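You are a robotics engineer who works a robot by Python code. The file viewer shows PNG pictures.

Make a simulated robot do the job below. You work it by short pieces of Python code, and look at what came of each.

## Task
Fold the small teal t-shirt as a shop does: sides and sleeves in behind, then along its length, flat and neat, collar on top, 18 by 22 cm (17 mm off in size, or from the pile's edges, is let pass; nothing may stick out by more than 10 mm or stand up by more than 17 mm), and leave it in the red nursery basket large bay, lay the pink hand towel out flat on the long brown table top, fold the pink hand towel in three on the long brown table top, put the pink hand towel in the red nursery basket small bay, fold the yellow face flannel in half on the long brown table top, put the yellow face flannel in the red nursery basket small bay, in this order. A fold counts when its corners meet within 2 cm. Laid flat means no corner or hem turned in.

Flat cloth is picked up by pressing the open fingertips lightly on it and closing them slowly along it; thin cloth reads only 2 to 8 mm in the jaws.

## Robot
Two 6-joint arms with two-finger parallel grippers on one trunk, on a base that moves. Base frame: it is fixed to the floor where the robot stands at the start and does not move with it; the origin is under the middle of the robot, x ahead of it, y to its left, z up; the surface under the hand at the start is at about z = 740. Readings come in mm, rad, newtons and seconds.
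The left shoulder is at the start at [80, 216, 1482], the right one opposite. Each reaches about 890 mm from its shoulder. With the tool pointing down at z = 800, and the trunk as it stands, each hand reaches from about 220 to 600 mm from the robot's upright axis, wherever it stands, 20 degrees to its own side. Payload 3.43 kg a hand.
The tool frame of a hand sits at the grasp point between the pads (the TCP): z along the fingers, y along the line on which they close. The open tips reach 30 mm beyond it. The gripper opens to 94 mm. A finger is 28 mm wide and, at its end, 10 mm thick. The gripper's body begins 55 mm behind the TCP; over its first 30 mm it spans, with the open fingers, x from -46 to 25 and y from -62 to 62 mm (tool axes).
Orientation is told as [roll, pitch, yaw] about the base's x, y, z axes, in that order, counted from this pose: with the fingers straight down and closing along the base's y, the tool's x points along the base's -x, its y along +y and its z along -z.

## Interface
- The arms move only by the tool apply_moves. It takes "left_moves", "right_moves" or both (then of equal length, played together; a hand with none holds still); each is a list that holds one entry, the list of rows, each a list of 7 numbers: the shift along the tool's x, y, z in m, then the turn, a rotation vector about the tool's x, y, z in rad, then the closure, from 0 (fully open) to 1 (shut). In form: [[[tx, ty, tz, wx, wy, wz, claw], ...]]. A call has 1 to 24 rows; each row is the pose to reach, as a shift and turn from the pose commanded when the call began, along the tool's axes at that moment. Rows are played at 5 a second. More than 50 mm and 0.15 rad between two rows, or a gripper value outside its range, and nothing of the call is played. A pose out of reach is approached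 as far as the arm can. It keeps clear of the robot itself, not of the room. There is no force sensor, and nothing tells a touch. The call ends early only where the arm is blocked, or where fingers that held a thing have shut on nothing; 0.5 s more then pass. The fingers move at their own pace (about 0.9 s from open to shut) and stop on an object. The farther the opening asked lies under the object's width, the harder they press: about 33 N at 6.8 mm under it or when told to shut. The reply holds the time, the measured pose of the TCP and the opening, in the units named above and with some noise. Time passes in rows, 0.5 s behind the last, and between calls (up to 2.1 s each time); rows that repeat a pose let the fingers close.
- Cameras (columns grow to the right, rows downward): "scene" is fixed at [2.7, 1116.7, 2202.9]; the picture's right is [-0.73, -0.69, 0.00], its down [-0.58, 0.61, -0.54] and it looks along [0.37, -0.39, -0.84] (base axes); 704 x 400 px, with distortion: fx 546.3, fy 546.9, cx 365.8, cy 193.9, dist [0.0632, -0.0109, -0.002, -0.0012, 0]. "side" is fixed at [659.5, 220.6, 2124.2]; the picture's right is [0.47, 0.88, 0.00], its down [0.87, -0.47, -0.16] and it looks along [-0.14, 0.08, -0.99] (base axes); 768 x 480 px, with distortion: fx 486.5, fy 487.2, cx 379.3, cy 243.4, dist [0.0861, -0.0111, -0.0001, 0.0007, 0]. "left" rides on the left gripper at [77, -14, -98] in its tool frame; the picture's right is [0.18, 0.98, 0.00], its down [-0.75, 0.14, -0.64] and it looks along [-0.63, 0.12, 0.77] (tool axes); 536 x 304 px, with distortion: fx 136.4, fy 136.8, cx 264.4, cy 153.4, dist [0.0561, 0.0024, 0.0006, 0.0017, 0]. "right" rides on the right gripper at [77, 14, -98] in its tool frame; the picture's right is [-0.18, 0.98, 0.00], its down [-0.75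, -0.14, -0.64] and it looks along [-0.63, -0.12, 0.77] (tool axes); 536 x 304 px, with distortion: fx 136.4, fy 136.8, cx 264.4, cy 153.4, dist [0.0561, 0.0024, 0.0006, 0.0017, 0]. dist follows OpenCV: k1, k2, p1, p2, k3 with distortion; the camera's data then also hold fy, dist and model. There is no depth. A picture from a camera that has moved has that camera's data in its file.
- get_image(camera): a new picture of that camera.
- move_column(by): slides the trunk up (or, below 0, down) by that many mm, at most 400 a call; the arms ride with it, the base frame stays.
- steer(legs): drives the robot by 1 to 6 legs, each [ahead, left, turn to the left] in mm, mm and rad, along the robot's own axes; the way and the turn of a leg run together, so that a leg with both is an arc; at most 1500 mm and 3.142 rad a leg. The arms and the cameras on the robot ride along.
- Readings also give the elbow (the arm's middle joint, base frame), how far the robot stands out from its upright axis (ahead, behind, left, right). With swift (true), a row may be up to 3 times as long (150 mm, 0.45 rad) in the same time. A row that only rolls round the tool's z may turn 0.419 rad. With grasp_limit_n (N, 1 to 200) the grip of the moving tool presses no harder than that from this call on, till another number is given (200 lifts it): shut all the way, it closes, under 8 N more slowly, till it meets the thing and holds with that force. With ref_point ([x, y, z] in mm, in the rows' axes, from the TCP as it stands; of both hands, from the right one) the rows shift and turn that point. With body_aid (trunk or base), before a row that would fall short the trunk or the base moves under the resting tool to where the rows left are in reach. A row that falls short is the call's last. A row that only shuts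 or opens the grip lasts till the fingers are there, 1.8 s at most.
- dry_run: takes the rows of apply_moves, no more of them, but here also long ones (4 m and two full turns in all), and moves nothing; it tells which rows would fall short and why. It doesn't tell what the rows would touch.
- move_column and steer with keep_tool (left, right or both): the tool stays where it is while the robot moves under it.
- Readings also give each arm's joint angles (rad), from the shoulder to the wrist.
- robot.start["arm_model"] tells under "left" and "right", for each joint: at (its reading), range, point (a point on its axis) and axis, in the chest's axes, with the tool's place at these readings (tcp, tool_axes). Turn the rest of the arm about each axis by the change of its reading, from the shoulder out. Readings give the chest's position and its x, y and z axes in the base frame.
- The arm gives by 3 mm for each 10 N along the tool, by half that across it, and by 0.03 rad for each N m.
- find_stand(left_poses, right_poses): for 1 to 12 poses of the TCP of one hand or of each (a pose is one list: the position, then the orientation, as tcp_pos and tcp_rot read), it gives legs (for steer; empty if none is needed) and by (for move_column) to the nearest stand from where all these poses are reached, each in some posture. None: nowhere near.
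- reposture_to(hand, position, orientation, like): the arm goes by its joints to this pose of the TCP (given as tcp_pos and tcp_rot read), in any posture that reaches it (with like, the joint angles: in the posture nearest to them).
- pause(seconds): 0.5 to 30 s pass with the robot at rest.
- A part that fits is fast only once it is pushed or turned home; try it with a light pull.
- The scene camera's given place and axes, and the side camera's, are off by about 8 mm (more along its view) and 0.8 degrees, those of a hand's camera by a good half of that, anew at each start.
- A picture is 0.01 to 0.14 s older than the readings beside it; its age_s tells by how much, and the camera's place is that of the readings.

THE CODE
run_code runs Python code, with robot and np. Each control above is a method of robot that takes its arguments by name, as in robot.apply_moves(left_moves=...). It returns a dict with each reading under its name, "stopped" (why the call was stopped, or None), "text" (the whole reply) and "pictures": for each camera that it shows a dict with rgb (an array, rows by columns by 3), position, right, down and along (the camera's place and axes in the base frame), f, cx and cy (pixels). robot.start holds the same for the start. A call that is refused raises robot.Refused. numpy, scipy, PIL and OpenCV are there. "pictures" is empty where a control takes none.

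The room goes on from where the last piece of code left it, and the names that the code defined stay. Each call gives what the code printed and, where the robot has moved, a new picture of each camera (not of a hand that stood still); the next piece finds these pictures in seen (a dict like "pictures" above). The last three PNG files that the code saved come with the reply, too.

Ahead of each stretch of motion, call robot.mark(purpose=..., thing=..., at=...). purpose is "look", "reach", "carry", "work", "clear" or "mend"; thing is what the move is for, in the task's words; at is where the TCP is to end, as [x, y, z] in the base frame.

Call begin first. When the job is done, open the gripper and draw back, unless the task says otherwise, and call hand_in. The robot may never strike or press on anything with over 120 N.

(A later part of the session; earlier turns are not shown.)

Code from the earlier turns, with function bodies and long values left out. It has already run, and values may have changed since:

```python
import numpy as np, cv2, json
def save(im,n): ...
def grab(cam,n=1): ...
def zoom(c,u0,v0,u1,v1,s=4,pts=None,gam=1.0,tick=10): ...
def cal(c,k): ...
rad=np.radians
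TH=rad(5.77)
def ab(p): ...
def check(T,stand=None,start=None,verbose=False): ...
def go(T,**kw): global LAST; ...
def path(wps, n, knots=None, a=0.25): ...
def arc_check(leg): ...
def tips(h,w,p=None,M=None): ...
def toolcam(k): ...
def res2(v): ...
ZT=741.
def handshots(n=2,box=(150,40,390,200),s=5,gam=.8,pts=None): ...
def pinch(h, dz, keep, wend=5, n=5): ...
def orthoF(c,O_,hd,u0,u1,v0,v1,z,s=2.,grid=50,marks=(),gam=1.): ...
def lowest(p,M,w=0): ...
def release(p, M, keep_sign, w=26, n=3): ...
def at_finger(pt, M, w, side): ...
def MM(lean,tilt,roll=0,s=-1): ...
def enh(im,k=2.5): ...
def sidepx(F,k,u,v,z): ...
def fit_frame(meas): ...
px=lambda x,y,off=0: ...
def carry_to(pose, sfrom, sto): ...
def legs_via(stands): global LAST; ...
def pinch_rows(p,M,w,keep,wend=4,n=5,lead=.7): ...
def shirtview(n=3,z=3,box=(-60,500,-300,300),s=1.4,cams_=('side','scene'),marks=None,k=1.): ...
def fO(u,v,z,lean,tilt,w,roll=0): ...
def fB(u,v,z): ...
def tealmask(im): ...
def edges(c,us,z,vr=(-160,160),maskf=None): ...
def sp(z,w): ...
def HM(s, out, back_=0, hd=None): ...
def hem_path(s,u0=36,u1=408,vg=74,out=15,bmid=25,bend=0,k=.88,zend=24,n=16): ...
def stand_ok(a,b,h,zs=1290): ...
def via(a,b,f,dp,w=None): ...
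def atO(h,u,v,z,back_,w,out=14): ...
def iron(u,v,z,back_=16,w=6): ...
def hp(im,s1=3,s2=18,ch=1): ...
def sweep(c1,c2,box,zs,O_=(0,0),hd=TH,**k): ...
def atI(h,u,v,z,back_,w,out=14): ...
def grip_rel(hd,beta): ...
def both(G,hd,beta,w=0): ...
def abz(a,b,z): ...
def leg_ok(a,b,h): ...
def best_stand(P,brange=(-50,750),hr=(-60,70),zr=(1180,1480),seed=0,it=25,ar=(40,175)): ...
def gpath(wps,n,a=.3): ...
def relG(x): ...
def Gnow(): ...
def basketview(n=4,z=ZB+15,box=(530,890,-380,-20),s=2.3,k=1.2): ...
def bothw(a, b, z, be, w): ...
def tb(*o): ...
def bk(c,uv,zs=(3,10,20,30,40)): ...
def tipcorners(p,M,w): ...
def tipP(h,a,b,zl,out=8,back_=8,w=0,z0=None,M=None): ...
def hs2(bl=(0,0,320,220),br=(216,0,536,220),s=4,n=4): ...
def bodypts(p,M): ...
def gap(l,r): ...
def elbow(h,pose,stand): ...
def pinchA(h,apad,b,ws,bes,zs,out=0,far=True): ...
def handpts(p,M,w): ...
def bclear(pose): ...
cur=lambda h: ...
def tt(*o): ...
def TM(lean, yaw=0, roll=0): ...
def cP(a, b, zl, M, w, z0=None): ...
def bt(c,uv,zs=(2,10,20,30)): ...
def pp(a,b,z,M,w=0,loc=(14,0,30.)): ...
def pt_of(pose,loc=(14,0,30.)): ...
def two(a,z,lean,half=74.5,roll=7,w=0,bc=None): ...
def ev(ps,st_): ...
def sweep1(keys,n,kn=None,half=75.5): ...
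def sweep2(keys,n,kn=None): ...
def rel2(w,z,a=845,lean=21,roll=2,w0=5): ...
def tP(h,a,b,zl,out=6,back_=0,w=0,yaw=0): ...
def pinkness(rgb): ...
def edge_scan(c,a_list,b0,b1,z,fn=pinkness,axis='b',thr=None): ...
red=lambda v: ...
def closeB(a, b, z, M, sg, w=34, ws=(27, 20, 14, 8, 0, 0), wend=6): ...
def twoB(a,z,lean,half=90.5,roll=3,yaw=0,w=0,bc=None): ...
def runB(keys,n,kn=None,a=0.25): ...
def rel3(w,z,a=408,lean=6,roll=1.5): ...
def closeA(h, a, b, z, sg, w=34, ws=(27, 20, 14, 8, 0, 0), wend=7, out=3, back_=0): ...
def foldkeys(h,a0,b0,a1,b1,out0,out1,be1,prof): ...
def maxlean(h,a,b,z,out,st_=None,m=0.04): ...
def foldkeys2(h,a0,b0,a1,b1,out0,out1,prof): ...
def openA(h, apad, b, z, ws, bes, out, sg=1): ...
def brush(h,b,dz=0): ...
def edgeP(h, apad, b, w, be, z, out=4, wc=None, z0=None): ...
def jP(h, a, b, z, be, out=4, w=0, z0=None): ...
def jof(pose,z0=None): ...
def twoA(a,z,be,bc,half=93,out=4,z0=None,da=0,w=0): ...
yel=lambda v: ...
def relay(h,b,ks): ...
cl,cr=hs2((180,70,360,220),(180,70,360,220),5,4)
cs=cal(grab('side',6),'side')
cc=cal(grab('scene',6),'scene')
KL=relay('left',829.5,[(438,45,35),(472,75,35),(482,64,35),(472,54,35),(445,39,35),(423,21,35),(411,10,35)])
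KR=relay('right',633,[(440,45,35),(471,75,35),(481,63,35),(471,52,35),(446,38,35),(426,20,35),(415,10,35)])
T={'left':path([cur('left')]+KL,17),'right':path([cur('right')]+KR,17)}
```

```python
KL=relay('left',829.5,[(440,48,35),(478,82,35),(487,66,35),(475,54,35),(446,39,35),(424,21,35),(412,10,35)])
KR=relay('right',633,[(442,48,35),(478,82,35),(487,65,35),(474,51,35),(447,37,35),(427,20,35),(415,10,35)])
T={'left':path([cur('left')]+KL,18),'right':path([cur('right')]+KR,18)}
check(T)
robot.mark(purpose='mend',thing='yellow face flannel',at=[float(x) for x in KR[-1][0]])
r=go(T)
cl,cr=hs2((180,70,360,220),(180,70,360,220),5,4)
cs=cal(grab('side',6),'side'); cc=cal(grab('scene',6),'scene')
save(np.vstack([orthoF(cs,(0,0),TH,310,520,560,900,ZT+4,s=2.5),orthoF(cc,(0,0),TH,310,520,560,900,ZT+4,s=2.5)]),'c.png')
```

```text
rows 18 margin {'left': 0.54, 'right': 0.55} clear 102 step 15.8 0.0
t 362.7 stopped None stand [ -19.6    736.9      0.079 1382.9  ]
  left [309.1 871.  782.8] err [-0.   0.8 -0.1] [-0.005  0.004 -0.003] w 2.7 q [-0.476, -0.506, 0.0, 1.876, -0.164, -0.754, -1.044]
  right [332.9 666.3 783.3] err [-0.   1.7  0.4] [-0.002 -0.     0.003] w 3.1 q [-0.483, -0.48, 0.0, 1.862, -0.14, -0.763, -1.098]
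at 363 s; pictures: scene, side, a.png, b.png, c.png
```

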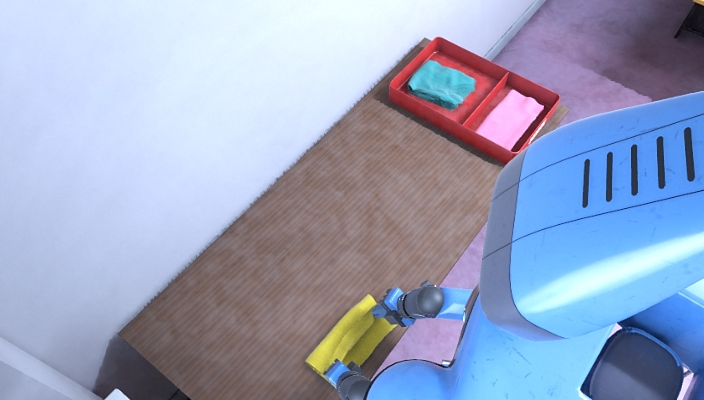

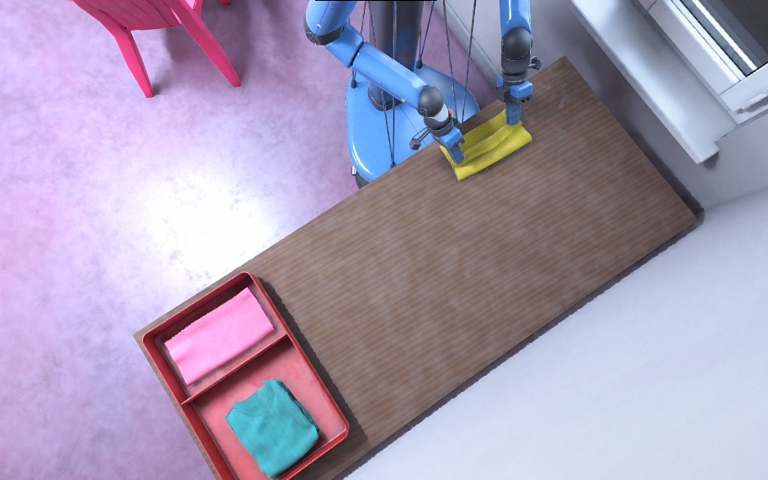

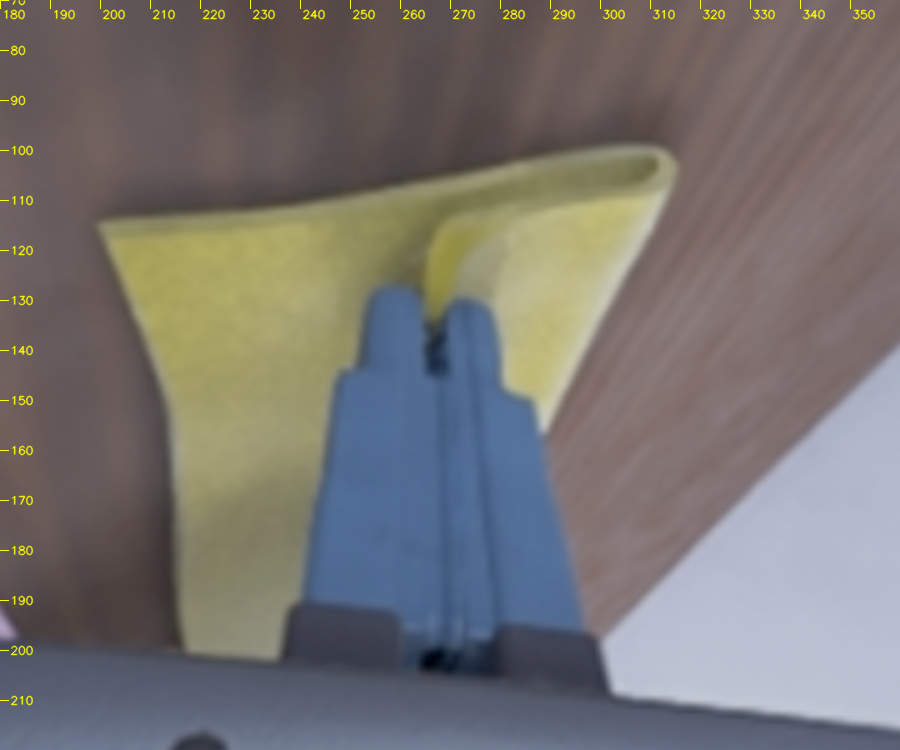

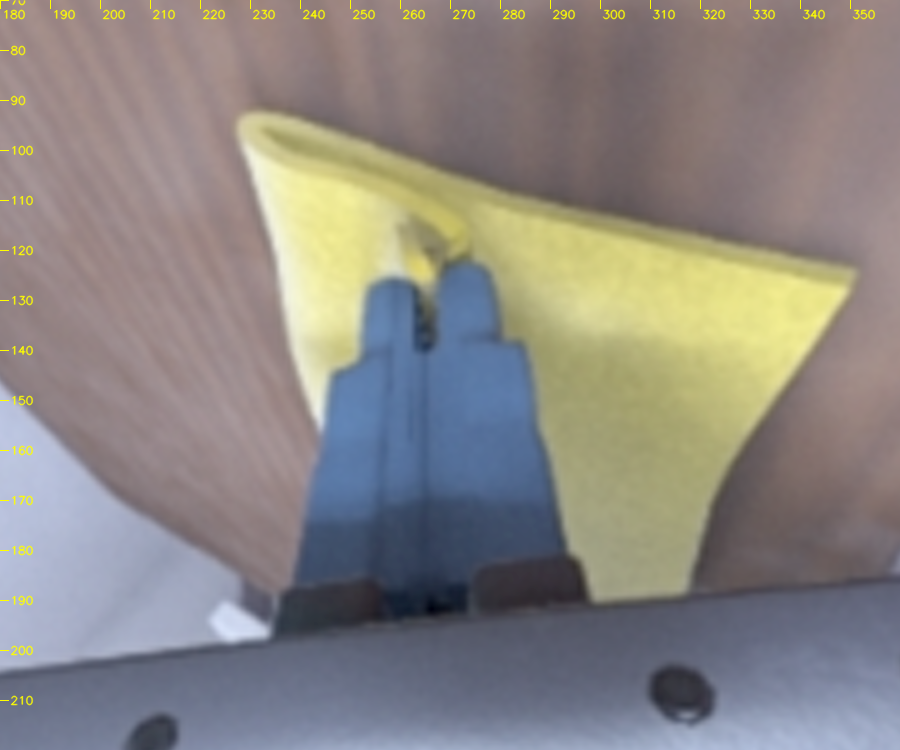

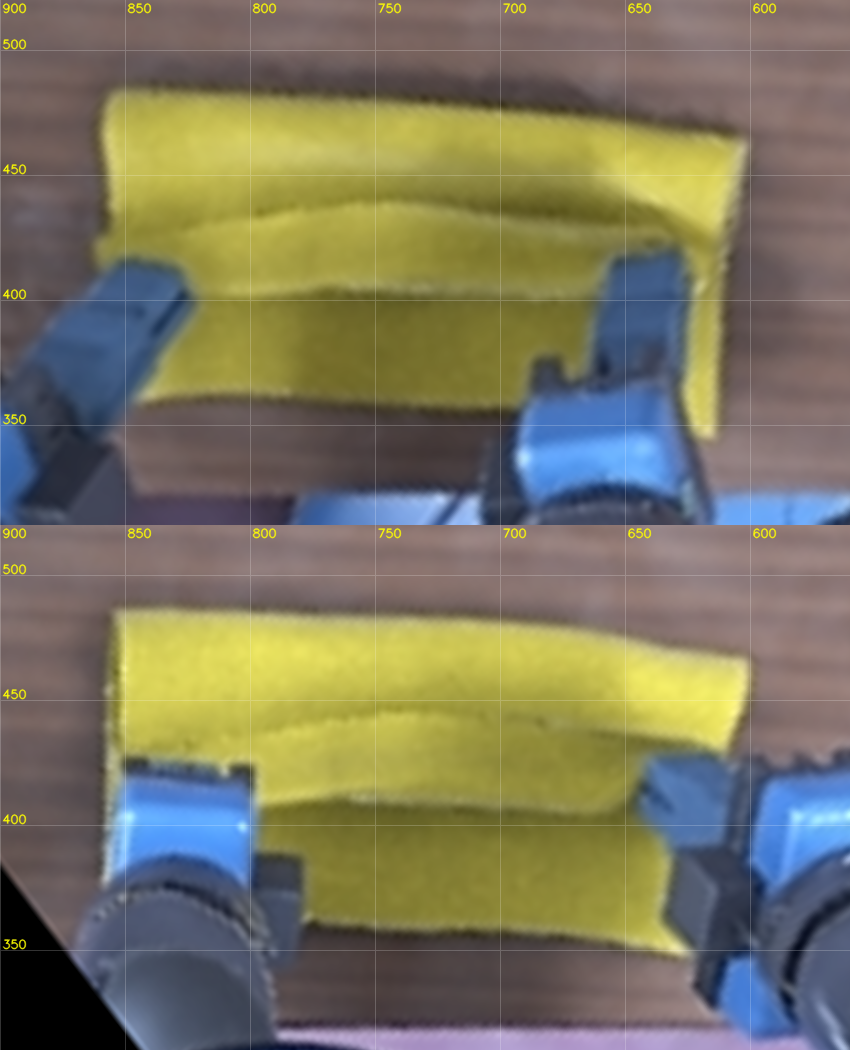

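```python
def nP(h,an,b,z,w,be,out): return tP(h,an+w/2*np.cos(rad(be)),b,z,out=out,back_=be,w=w)
def rel(h,aj,b):
    c=cur(h); an=aj-5*np.cos(rad(35))
    rows=[(c[0],c[1],10)]
    for da,z,w,be,out in [(0,10,18,34,10),(0,12,27,32,9),(-1,14,37,27,8),(-4,15,46,21,6),(-8,16,53,14,5),(-11,17,58,9,4),(-12,17,60,7,4)]:
        rows.append(nP(h,an+da,b,z,w,be,out))
    return rows
T={'left':rel('left',412,829.5),'right':rel('right',415,633)}
check(T)
for p in T['right']: print(np.round(jof(p),0),p[2],end=' ')
robot.mark(purpose='work',thing='yellow face flannel',at=[float(x) for x in T['left'][-1][0]])
r=go(T)
cl,cr=hs2((180,70,360,220),(180,70,360,220),5,4)
cs=cal(grab('side',6),'side'); cc=cal(grab('scene',6),'scene')
save(np.vstack([orthoF(cs,(0,0),TH,310,520,560,900,ZT+4,s=2.5),orthoF(cc,(0,0),TH,310,520,560,900,ZT+4,s=2.5)]),'c.png')
```

```text
rows 8 margin {'left': 0.54, 'right': 0.53} clear 71 step 7.3 0.123
[415. 633.  18.] 10 [418. 633.  23.] 18 [422. 633.  26.] 27 [426. 633.  29.] 37 [428. 633.  28.] 46 [429. 633.  26.] 53 [429. 633.  24.] 58 [429. 633.  23.] 60 t 365.7 stopped None stand [ -19.3    737.       0.079 1382.9  ]
  left [336.  870.5 793.4] err [-0.3  0.7 -0.1] [-0.006 -0.002  0.001] w 60.9 q [-0.353, -0.218, 0.0, 1.827, 0.024, -1.466, -1.199]
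  right [359.1 671.8 794.3] err [-0.4  1.4  0.8] [-0.005  0.002 -0.001] w 61.0 q [-0.38, -0.185, 0.0, 1.801, 0.019, -1.482, -1.216]
at 366 s; pictures: scene, right, left, side, a.png, b.png, c.png
```

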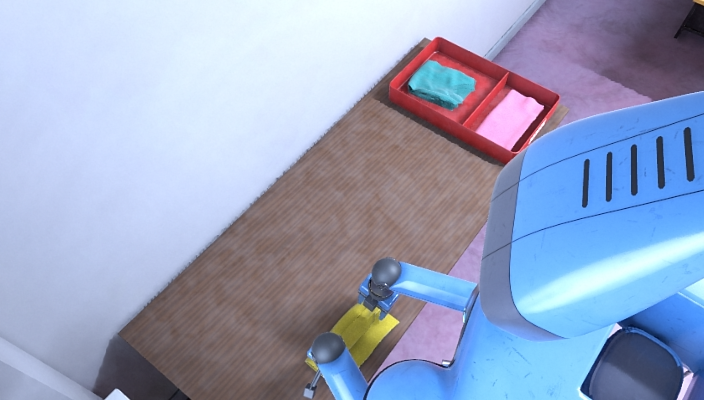

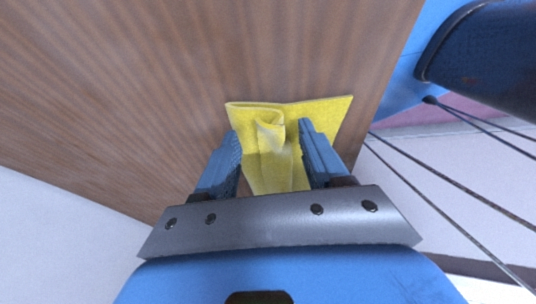

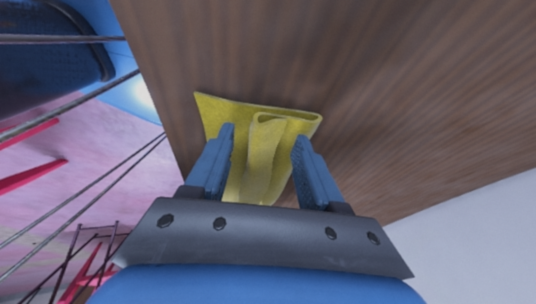

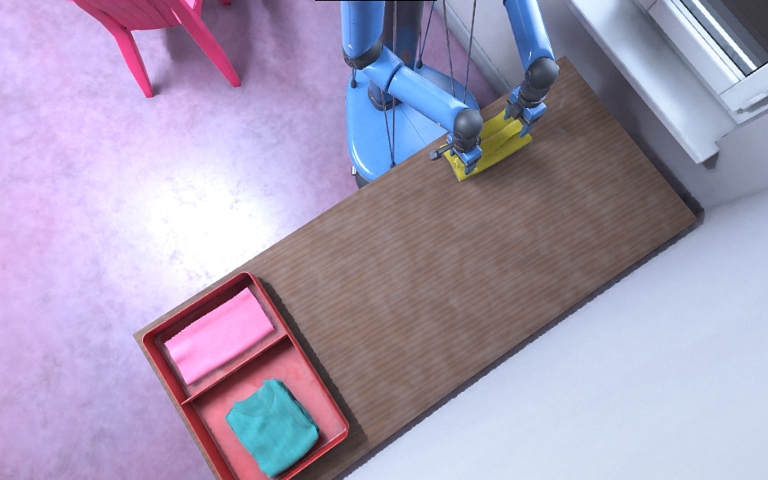

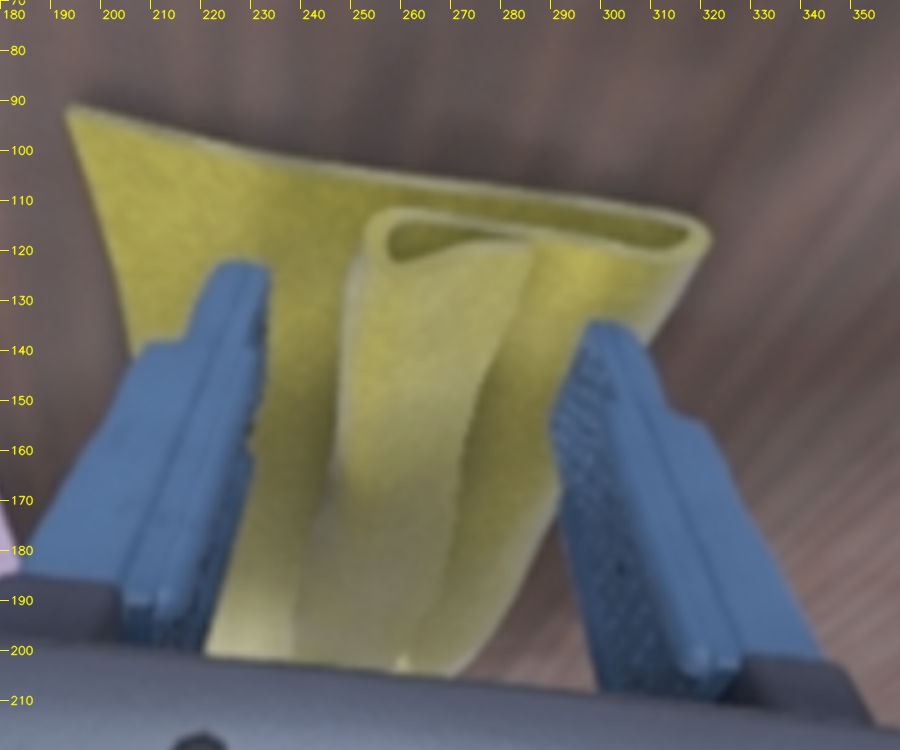

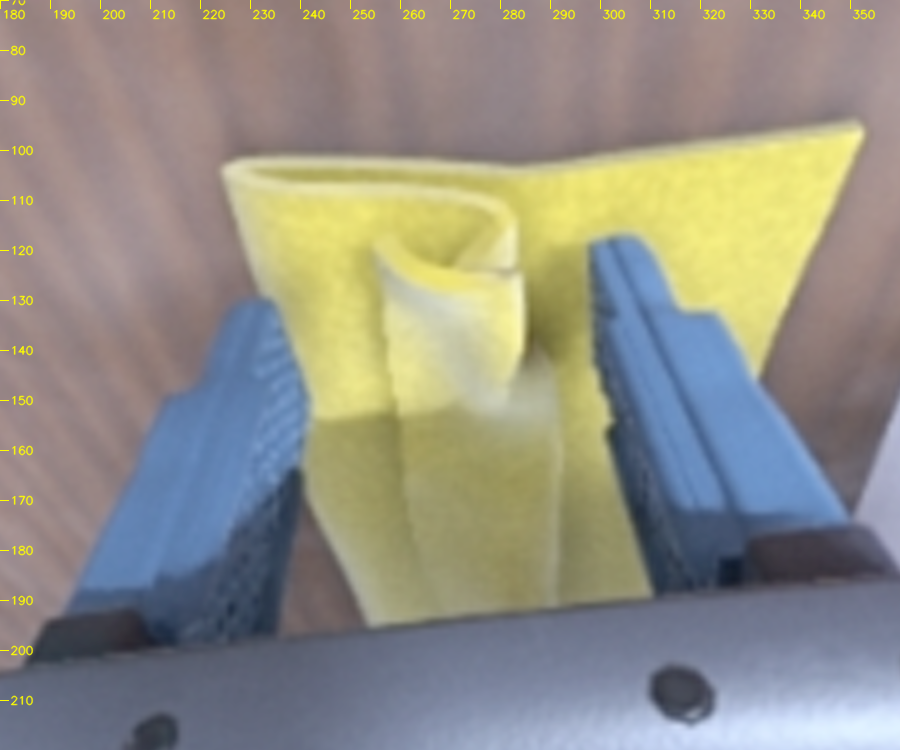

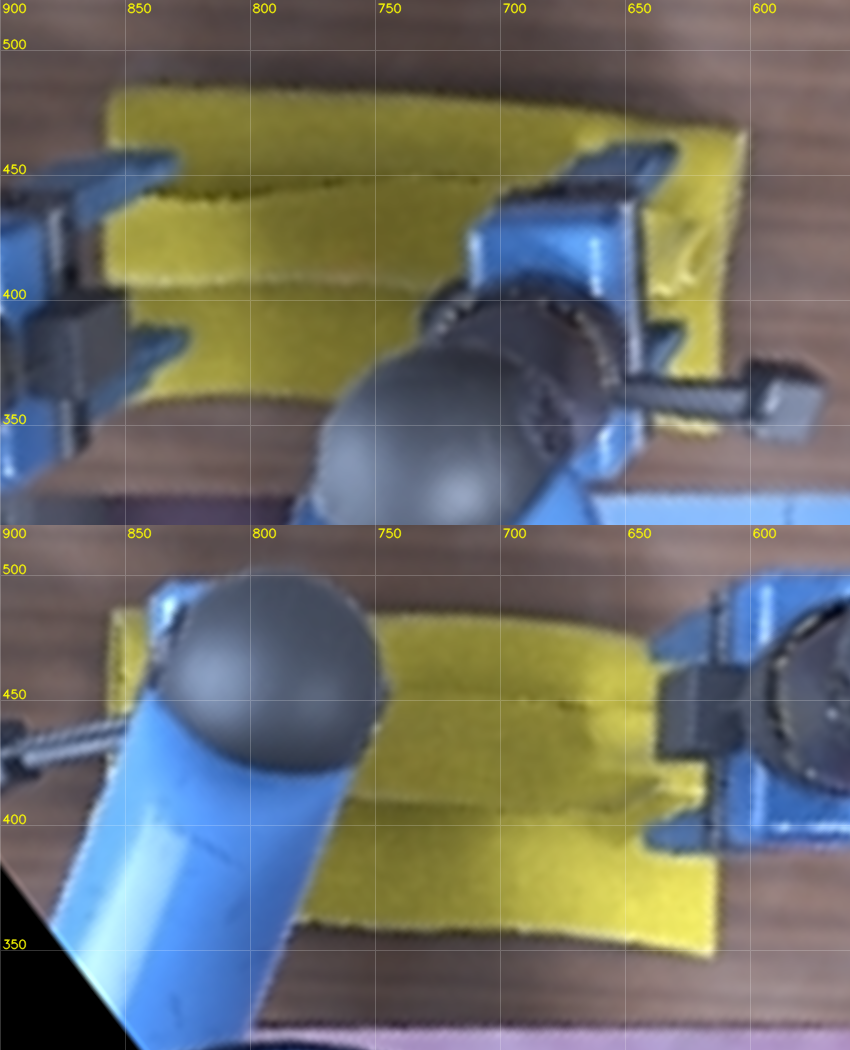

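```python
cr=cal(grab('right',12),'right'); cl=cal(grab('left',12),'left')
z=zoom(cr,240,95,305,165,13,gam=1.8); save(z,'a.png')
z=zoom(cl,240,95,330,150,10,gam=1.0); save(z,'b.png')
cs=cal(grab('side',12),'side'); save(zoom(cs,435,140,485,190,16,gam=1.2),'c.png')
print(ab(cr['position']),cr['position'][2]-ZT, ab(cl['position']),cl['position'][2]-ZT)
for nm,uv in [('corner',(255.5,117.5)),('pleat',(272,123.5)),('front',(283,118)),('top',(260,107)),('apex',(224,104)),('near',(352.5,94.5)),('hem mid',(260,150)),('front mid',(291,160))]:
    print('R',nm,bt(cr,uv,(2,6,10,14,18)))
for nm,uv in [('corner',(286,118.5)),('front',(252.5,118)),('looptop',(260,123)),('apex',(322,118)),('near',(193,91)),('hem mid',(275,148))]:
    print('L',nm,bt(cl,uv,(2,6,10,14,18)))
```

```text
[401.502 549.22 ] 138.7462864801056 [397.005 916.519] 132.95993658974248
R corner [(2, [[442, 624]]), (6, [[441, 622]]), (10, [[440, 620]]), (14, [[438, 618]]), (18, [[437, 615]])]
R pleat [(2, [[424, 634]]), (6, [[424, 632]]), (10, [[423, 629]]), (14, [[422, 627]]), (18, [[422, 624]])]
R front [(2, [[411, 629]]), (6, [[411, 626]]), (10, [[411, 624]]), (14, [[410, 622]]), (18, [[410, 619]])]
R top [(2, [[434, 613]]), (6, [[433, 611]]), (10, [[432, 609]]), (14, [[431, 607]]), (18, [[430, 605]])]
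R apex [(2, [[472, 604]]), (6, [[470, 603]]), (10, [[468, 601]]), (14, [[466, 599]]), (18, [[464, 598]])]
R near [(2, [[347, 614]]), (6, [[349, 612]]), (10, [[351, 610]]), (14, [[352, 608]]), (18, [[354, 606]])]
R hem mid [(2, [[448, 674]]), (6, [[446, 671]]), (10, [[445, 667]]), (14, [[444, 663]]), (18, [[442, 660]])]
R front mid [(2, [[406, 698]]), (6, [[406, 694]]), (10, [[406, 689]]), (14, [[406, 685]]), (18, [[406, 681]])]
L corner [(2, [[450, 845]]), (6, [[448, 847]]), (10, [[446, 849]]), (14, [[445, 852]]), (18, [[443, 854]])]
L front [(2, [[413, 841]]), (6, [[412, 844]]), (10, [[412, 846]]), (14, [[411, 848]]), (18, [[411, 850]])]
L looptop [(2, [[422, 836]]), (6, [[421, 839]]), (10, [[420, 841]]), (14, [[420, 844]]), (18, [[419, 846]])]
L apex [(2, [[491, 850]]), (6, [[488, 852]]), (10, [[485, 854]]), (14, [[482, 856]]), (18, [[479, 858]])]
L near [(2, [[358, 860]]), (6, [[359, 862]]), (10, [[361, 864]]), (14, [[362, 866]]), (18, [[363, 867]])]
L hem mid [(2, [[448, 801]]), (6, [[446, 804]]), (10, [[445, 808]]), (14, [[443, 811]]), (18, [[442, 815]])]
at 366 s; pictures: a.png, b.png, c.png
```

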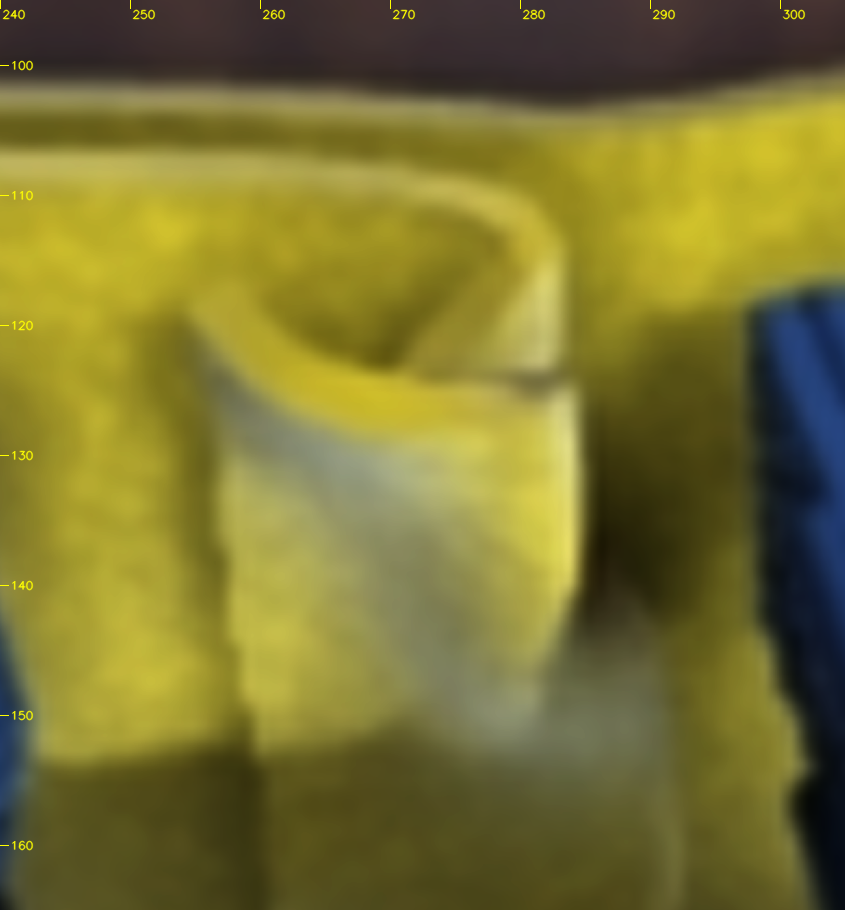

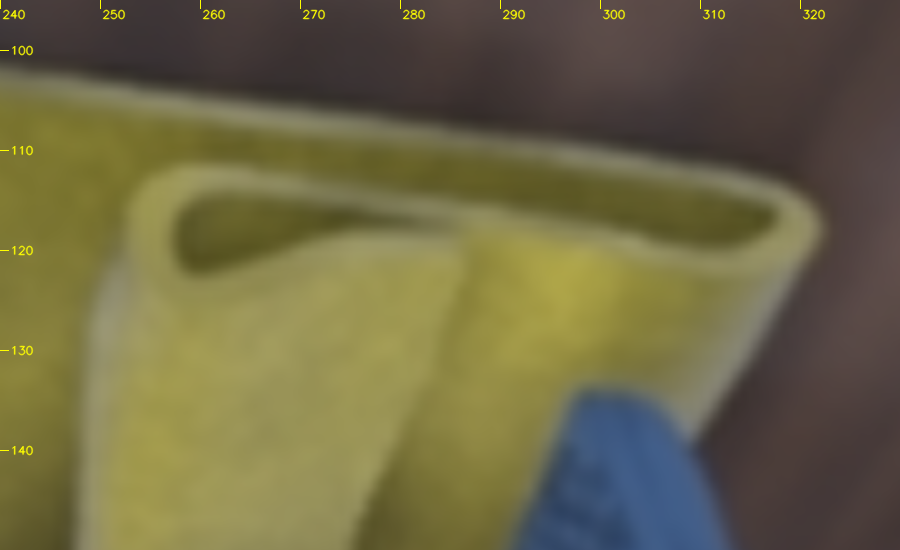

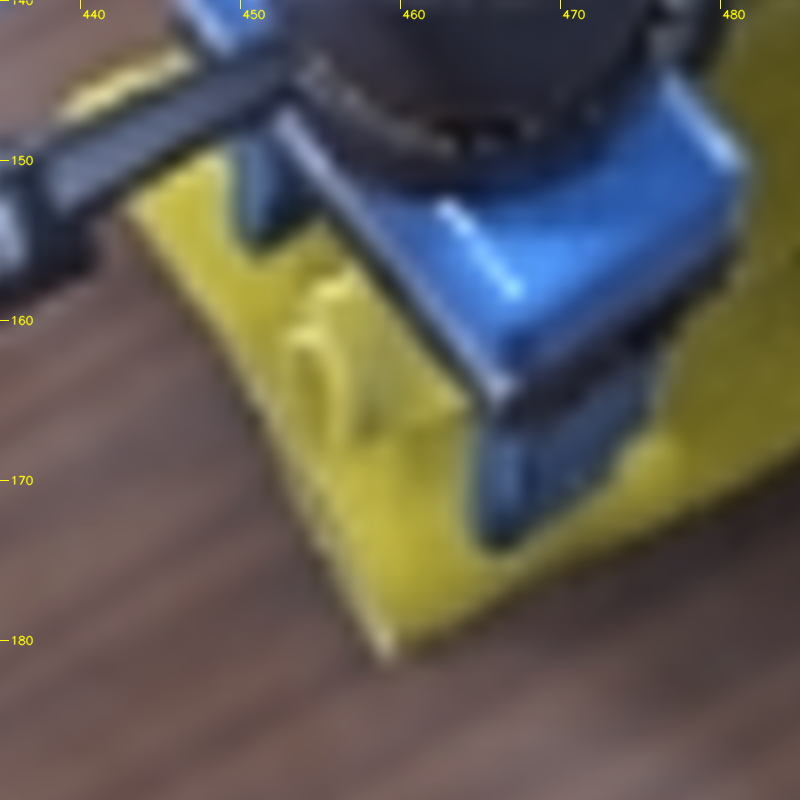

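```python
def fP(h,af,b,z,w,be,out): return tP(h,af-w/2*np.cos(rad(be)),b,z,out=out,back_=be,w=w)
def brush2(h,b0,b1,a0,dz=0):
    k1=[fP(h,a0+3,(b0+b1)/2,13+dz,60,1,3),fP(h,a0,b1,7.5+dz,60,-2,2)]
    k2=[fP(h,a0-20,b1,8.5+dz,60,-3,2),fP(h,a0-42,b1,11.5+dz,60,-3,2),fP(h,a0-64,b1,13.5+dz,60,-2,2),fP(h,a0-84,b1,14+dz,58,-1,3),fP(h,a0-98,b1,20+dz,52,1,5),fP(h,a0-102,b1,34,44,3,7)]
    return path([cur(h)]+k1,4)+path([k1[-1]]+k2,12)
T={'left':brush2('left',829.5,827,453),'right':brush2('right',633,636,450,0.5)}
check(T)
for p in T['right']: print(np.round(jof(p),0),round(p[2]),end=' ')
```

```text
rows 16 margin {'left': 0.38, 'right': 0.38} clear 55 step 11.5 0.046
[427. 633.  20.] 60 [424. 634.  17.] 60 [422. 635.  13.] 60 [420. 636.  10.] 60 [415. 636.  10.] 60 [407. 636.  11.] 60 [395. 636.  12.] 60 [384. 636.  14.] 60 [373. 636.  15.] 60 [362. 636.  16.] 60 [351. 636.  16.] 59 [340. 636.  16.] 58 [330. 636.  18.] 55 [326. 636.  24.] 50 [326. 636.  32.] 46 [326. 636.  37.] 44
at 366 s; pictures: none, as the robot has not moved
```

```python
robot.mark(purpose='work',thing='yellow face flannel',at=[float(x) for x in T['left'][-1][0]])
r=go(T)
cl,cr=hs2((200,70,400,220),(140,70,340,220),4.5,6)
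cs=cal(grab('side',6),'side'); cc=cal(grab('scene',6),'scene')
save(np.vstack([orthoF(cs,(0,0),TH,300,510,560,900,ZT+4,s=2.5),orthoF(cc,(0,0),TH,300,510,560,900,ZT+4,s=2.5)]),'c.png')
```

```text
t 369.6 stopped None stand [ -19.3    736.9      0.079 1382.9  ]
  left [242.3 860.3 807.9] err [-0.   0.9 -0.2] [-0.004  0.001  0.001] w 43.4 q [-0.454, -0.433, 0.0, 2.035, 0.087, -1.499, -1.098]
  right [258.9 663.5 808.4] err [-0.4  1.7  0.3] [-0.005  0.001 -0.001] w 43.5 q [-0.487, -0.417, 0.0, 2.026, 0.082, -1.511, -1.11]
at 370 s; pictures: scene, right, left, side, a.png, b.png, c.png
```

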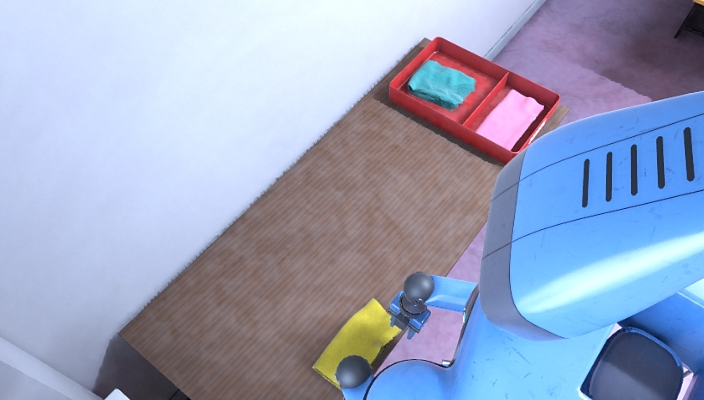

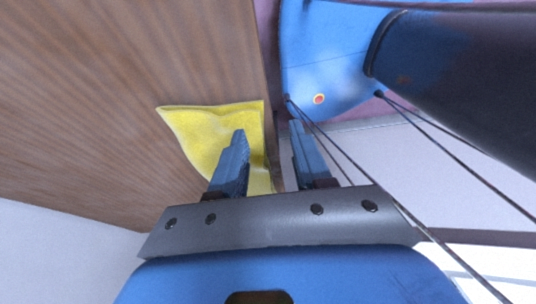

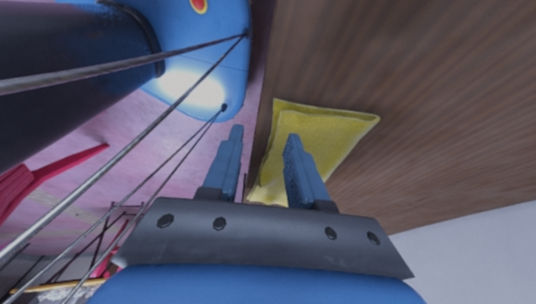

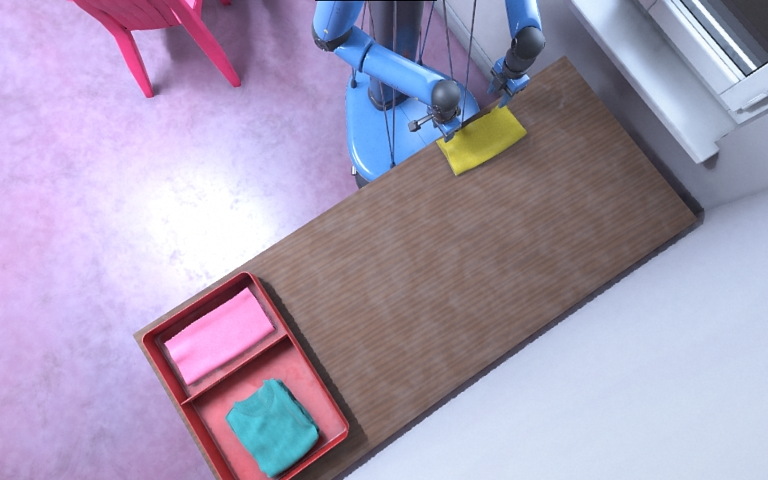

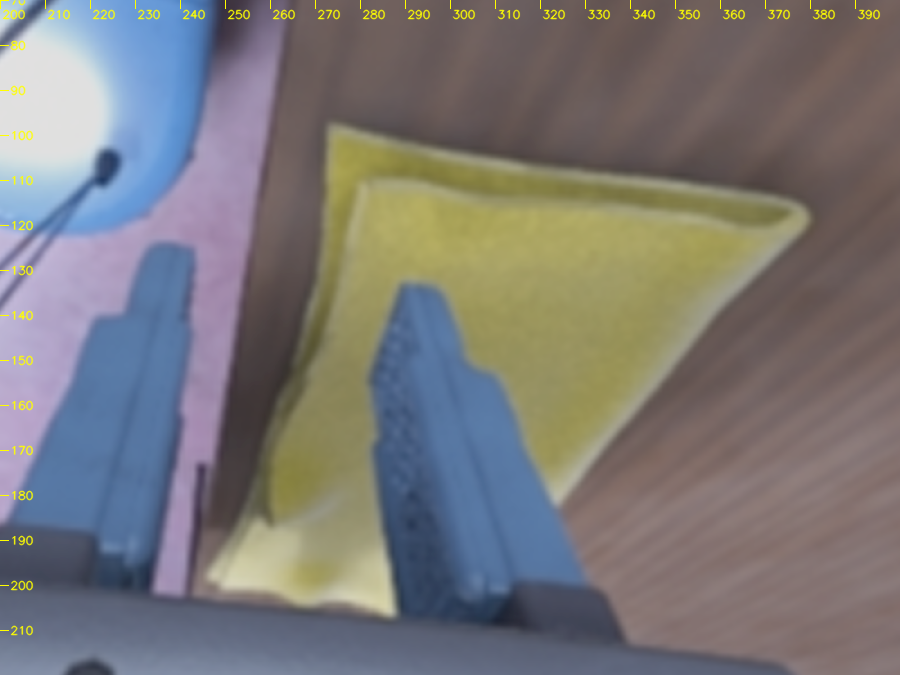

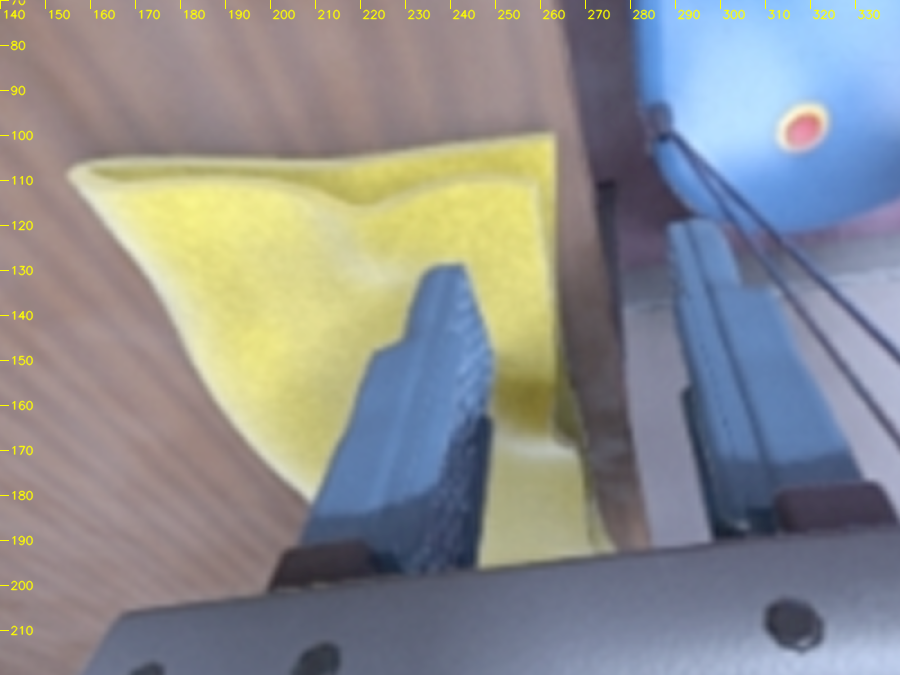

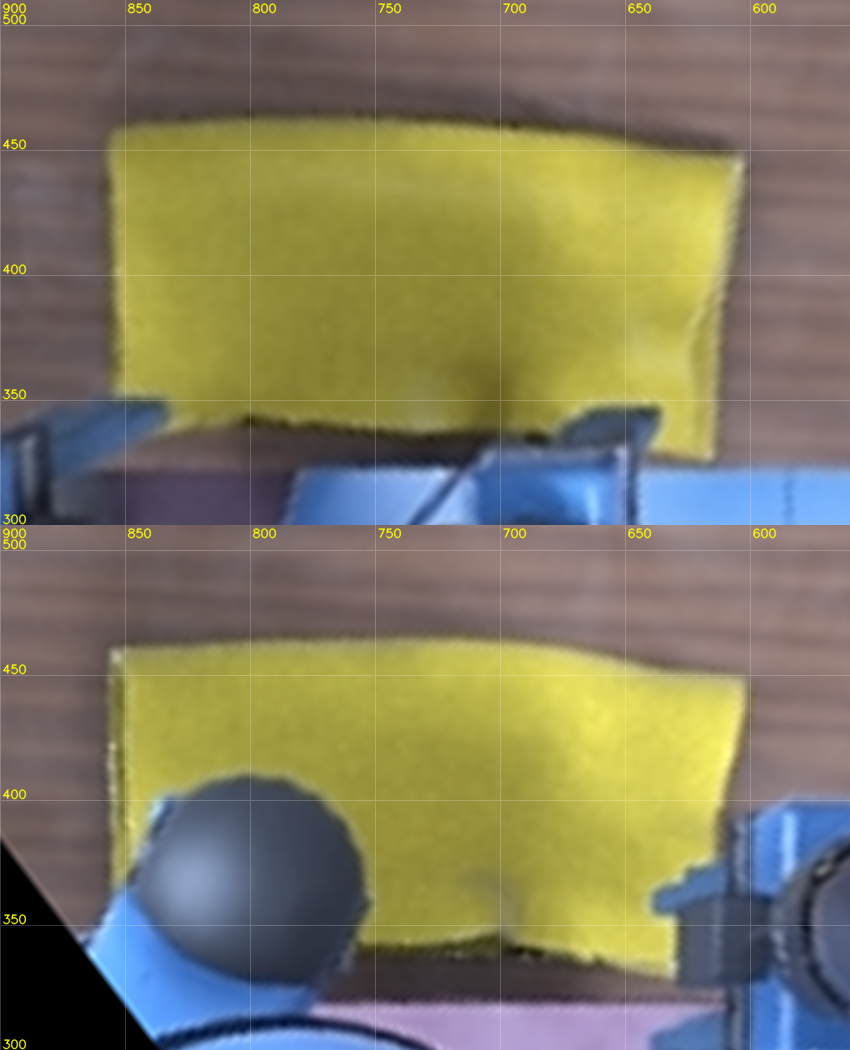

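```python
print('L low',bt(cl,(273,97.5),(1,2,3)),'L top',bt(cl,(280.5,110),(4,5,6,8)))
print('R low',bt(cr,(263.5,99.5),(1,2,3)),'R top',bt(cr,(259.5,110.5),(4,5,6,8)))
print('L apex',bt(cl,(379.5,118),(4,6,8)),'R apex',bt(cr,(155,108.5),(4,6,8)))
for uv in [(271,130),(266,150),(258,170)]: print('L low edge',bt(cl,uv,(2,)))
for uv in [(276,130),(270,150),(261,170)]: print('L top edge',bt(cl,uv,(5,)))
for uv in [(263.5,125),(263.5,150),(268,165)]: print('R low edge',bt(cr,uv,(2,)))
for uv in [(261,125),(262.5,150),(262.5,165)]: print('R top edge',bt(cr,uv,(5,)))
print('R ripple',bt(cr,(220,116),(5,8,12,16)))
save(np.hstack([orthoF(cl,(0,0),TH,300,480,760,890,ZT+4,s=4,grid=20),orthoF(cr,(0,0),TH,300,480,580,710,ZT+4,s=4,grid=20)]),'a.png')
```

```text
L low [(1, [[334, 856]]), (2, [[334, 857]]), (3, [[334, 857]])] L top [(4, [[346, 845]]), (5, [[345, 846]]), (6, [[345, 846]]), (8, [[345, 847]])]
R low [(1, [[327, 616]]), (2, [[327, 616]]), (3, [[326, 615]])] R top [(4, [[333, 627]]), (5, [[333, 626]]), (6, [[333, 626]]), (8, [[333, 625]])]
L apex [(4, [[464, 853]]), (6, [[461, 854]]), (8, [[459, 855]])] R apex [(4, [[453, 605]]), (6, [[451, 605]]), (8, [[449, 604]])]
L low edge [(2, [[342, 815]])]
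L low edge [(2, [[342, 777]])]
L low edge [(2, [[338, 726]])]
L top edge [(5, [[347, 818]])]
L top edge [(5, [[347, 781]])]
L top edge [(5, [[343, 731]])]
R low edge [(2, [[333, 649]])]
R low edge [(2, [[342, 695]])]
R low edge [(2, [[342, 733]])]
R top edge [(5, [[336, 646]])]
R top edge [(5, [[343, 691]])]
R top edge [(5, [[350, 728]])]
R ripple [(5, [[382, 626]]), (8, [[381, 624]]), (12, [[379, 622]]), (16, [[377, 620]])]
at 370 s; pictures: a.png
```

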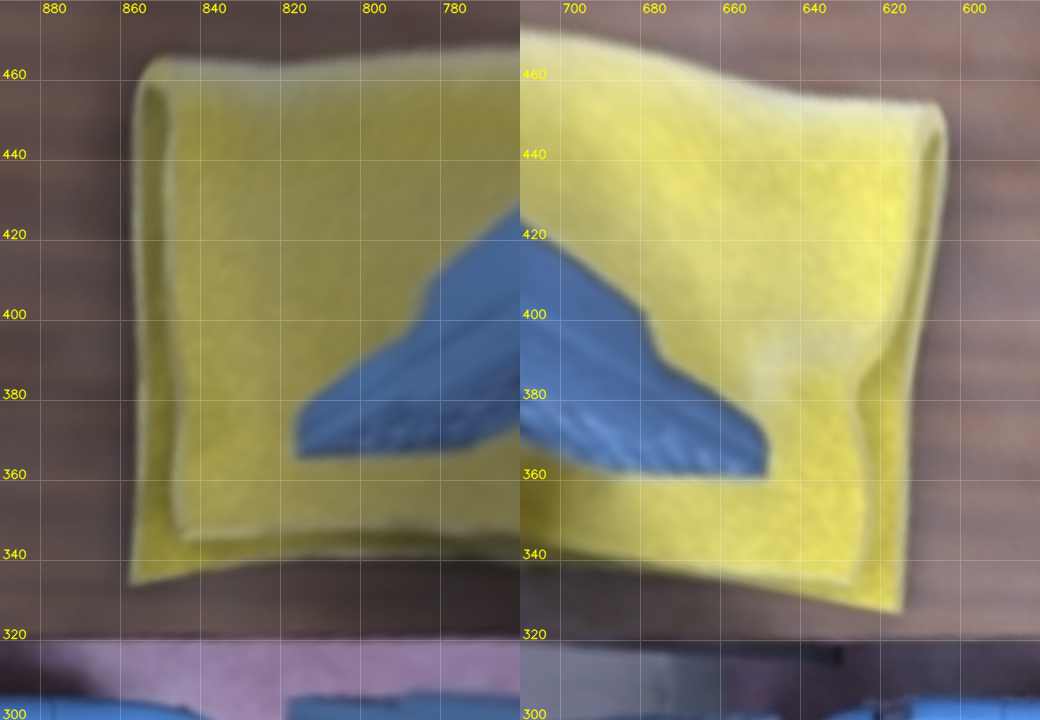

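```python
aL,bL,aR,bR=374.5,816.5,364.5,655.5
def down(h,a,b,z):
    c=jof(cur(h))
    return [tP(h,c[0]+(a-c[0])*0.62,c[1]+(b-c[1])*0.62,32,out=11,back_=1,w=40),tP(h,a-1,b,19,out=13,w=40),tP(h,a,b,8,out=13,w=40)],tP(h,a,b,z,out=13,w=40)
T={}
for h,a,b,z in [('left',aL,bL,3.0),('right',aR,bR,2.5)]:
    ks,e=down(h,a,b,z); T[h]=path([cur(h)]+ks+[e],8)
check(T)
robot.mark(purpose='reach',thing='yellow face flannel',at=[float(x) for x in T['left'][-1][0]])
r=go(T)
cl,cr=hs2((200,80,380,200),(160,80,340,200),5,6)
```

```text
rows 8 margin {'left': 0.48, 'right': 0.48} clear 81 step 10.9 0.026
t 371.7 stopped None stand [ -20.4    736.8      0.079 1383.1  ]
  left [289.4 857.7 778.2] err [-0.4  1.   1.8] [-0.003 -0.002  0.003] w 40.5 q [-0.298, -0.291, 0.0, 1.829, 0.22, -1.464, -1.264]
  right [297.7 683.3 778.4] err [0.3 1.2 2.5] [ 0.002  0.    -0.003] w 37.9 q [-0.37, -0.283, 0.0, 1.822, 0.216, -1.463, -1.234]
at 372 s; pictures: scene, right, left, side, a.png, b.png
```

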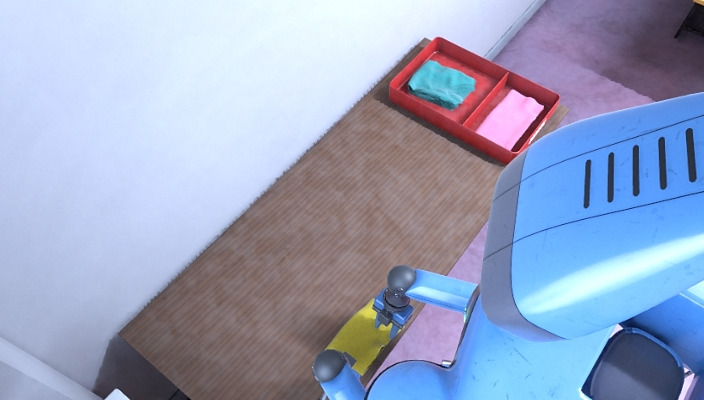

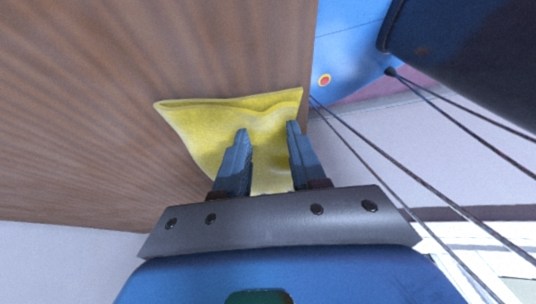

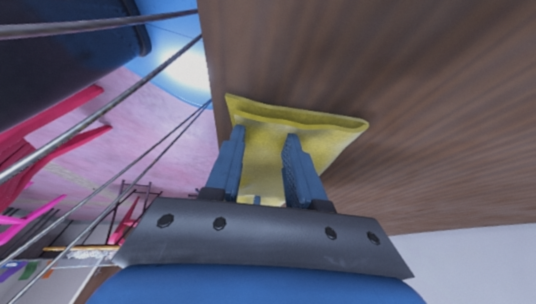

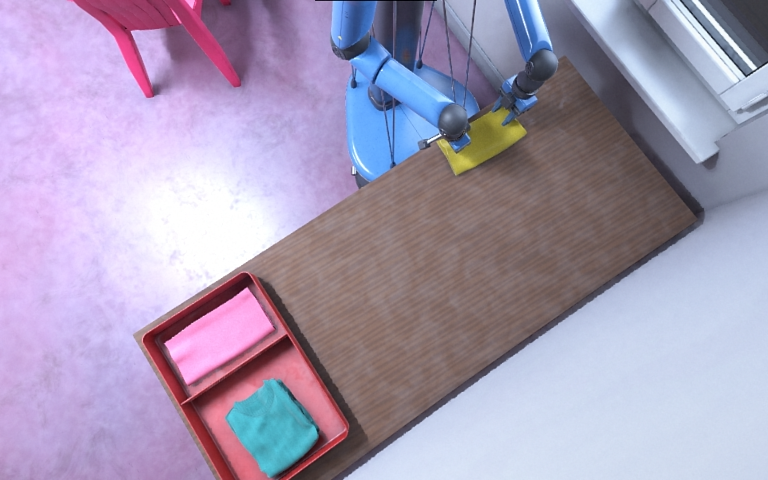

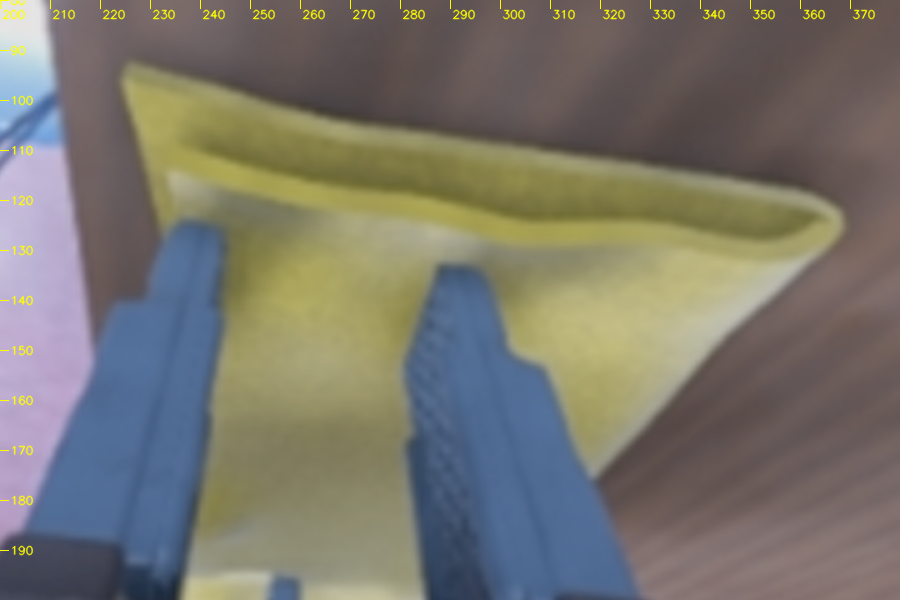

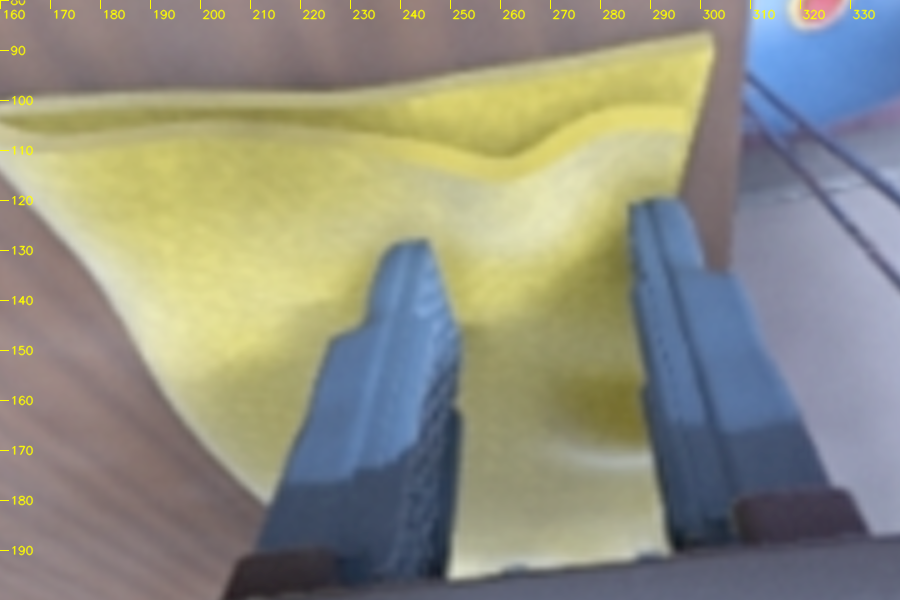

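```python
bL2,bR2=829.5,643
T={'left':path([cur('left'),tP('left',aL-0.5,bL2,3.3,out=13,w=40)],5),'right':path([cur('right'),tP('right',aR-0.5,bR2,2.8,out=13,w=40)],5)}
robot.mark(purpose='work',thing='yellow face flannel',at=[float(x) for x in T['left'][-1][0]])
r=go(T)
cl,cr=hs2((200,80,380,200),(150,80,330,200),5,6)
cs=cal(grab('side',6),'side'); cc=cal(grab('scene',6),'scene')
save(np.vstack([orthoF(cs,(0,0),TH,300,490,570,900,ZT+4,s=2.8),np.hstack([orthoF(cl,(0,0),TH,300,490,735,900,ZT+4,s=2.8,grid=20),orthoF(cr,(0,0),TH,300,490,570,735,ZT+4,s=2.8,grid=20)])[:,:924]]),'c.png')
```

```text
t 373.5 stopped None stand [ -20.1    736.6      0.079 1382.9  ]
  left [288.6 868.6 778.2] err [ 0.6 -1.   1.5] [-0.01  -0.003  0.001] w 40.5 q [-0.25, -0.3, 0.0, 1.836, 0.229, -1.471, -1.314]
  right [298.5 671.8 778.6] err [0.3 2.2 2.4] [ 0.007 -0.003 -0.   ] w 40.3 q [-0.325, -0.297, 0.0, 1.834, 0.223, -1.466, -1.285]
at 374 s; pictures: scene, right, left, side, a.png, b.png, c.png
```

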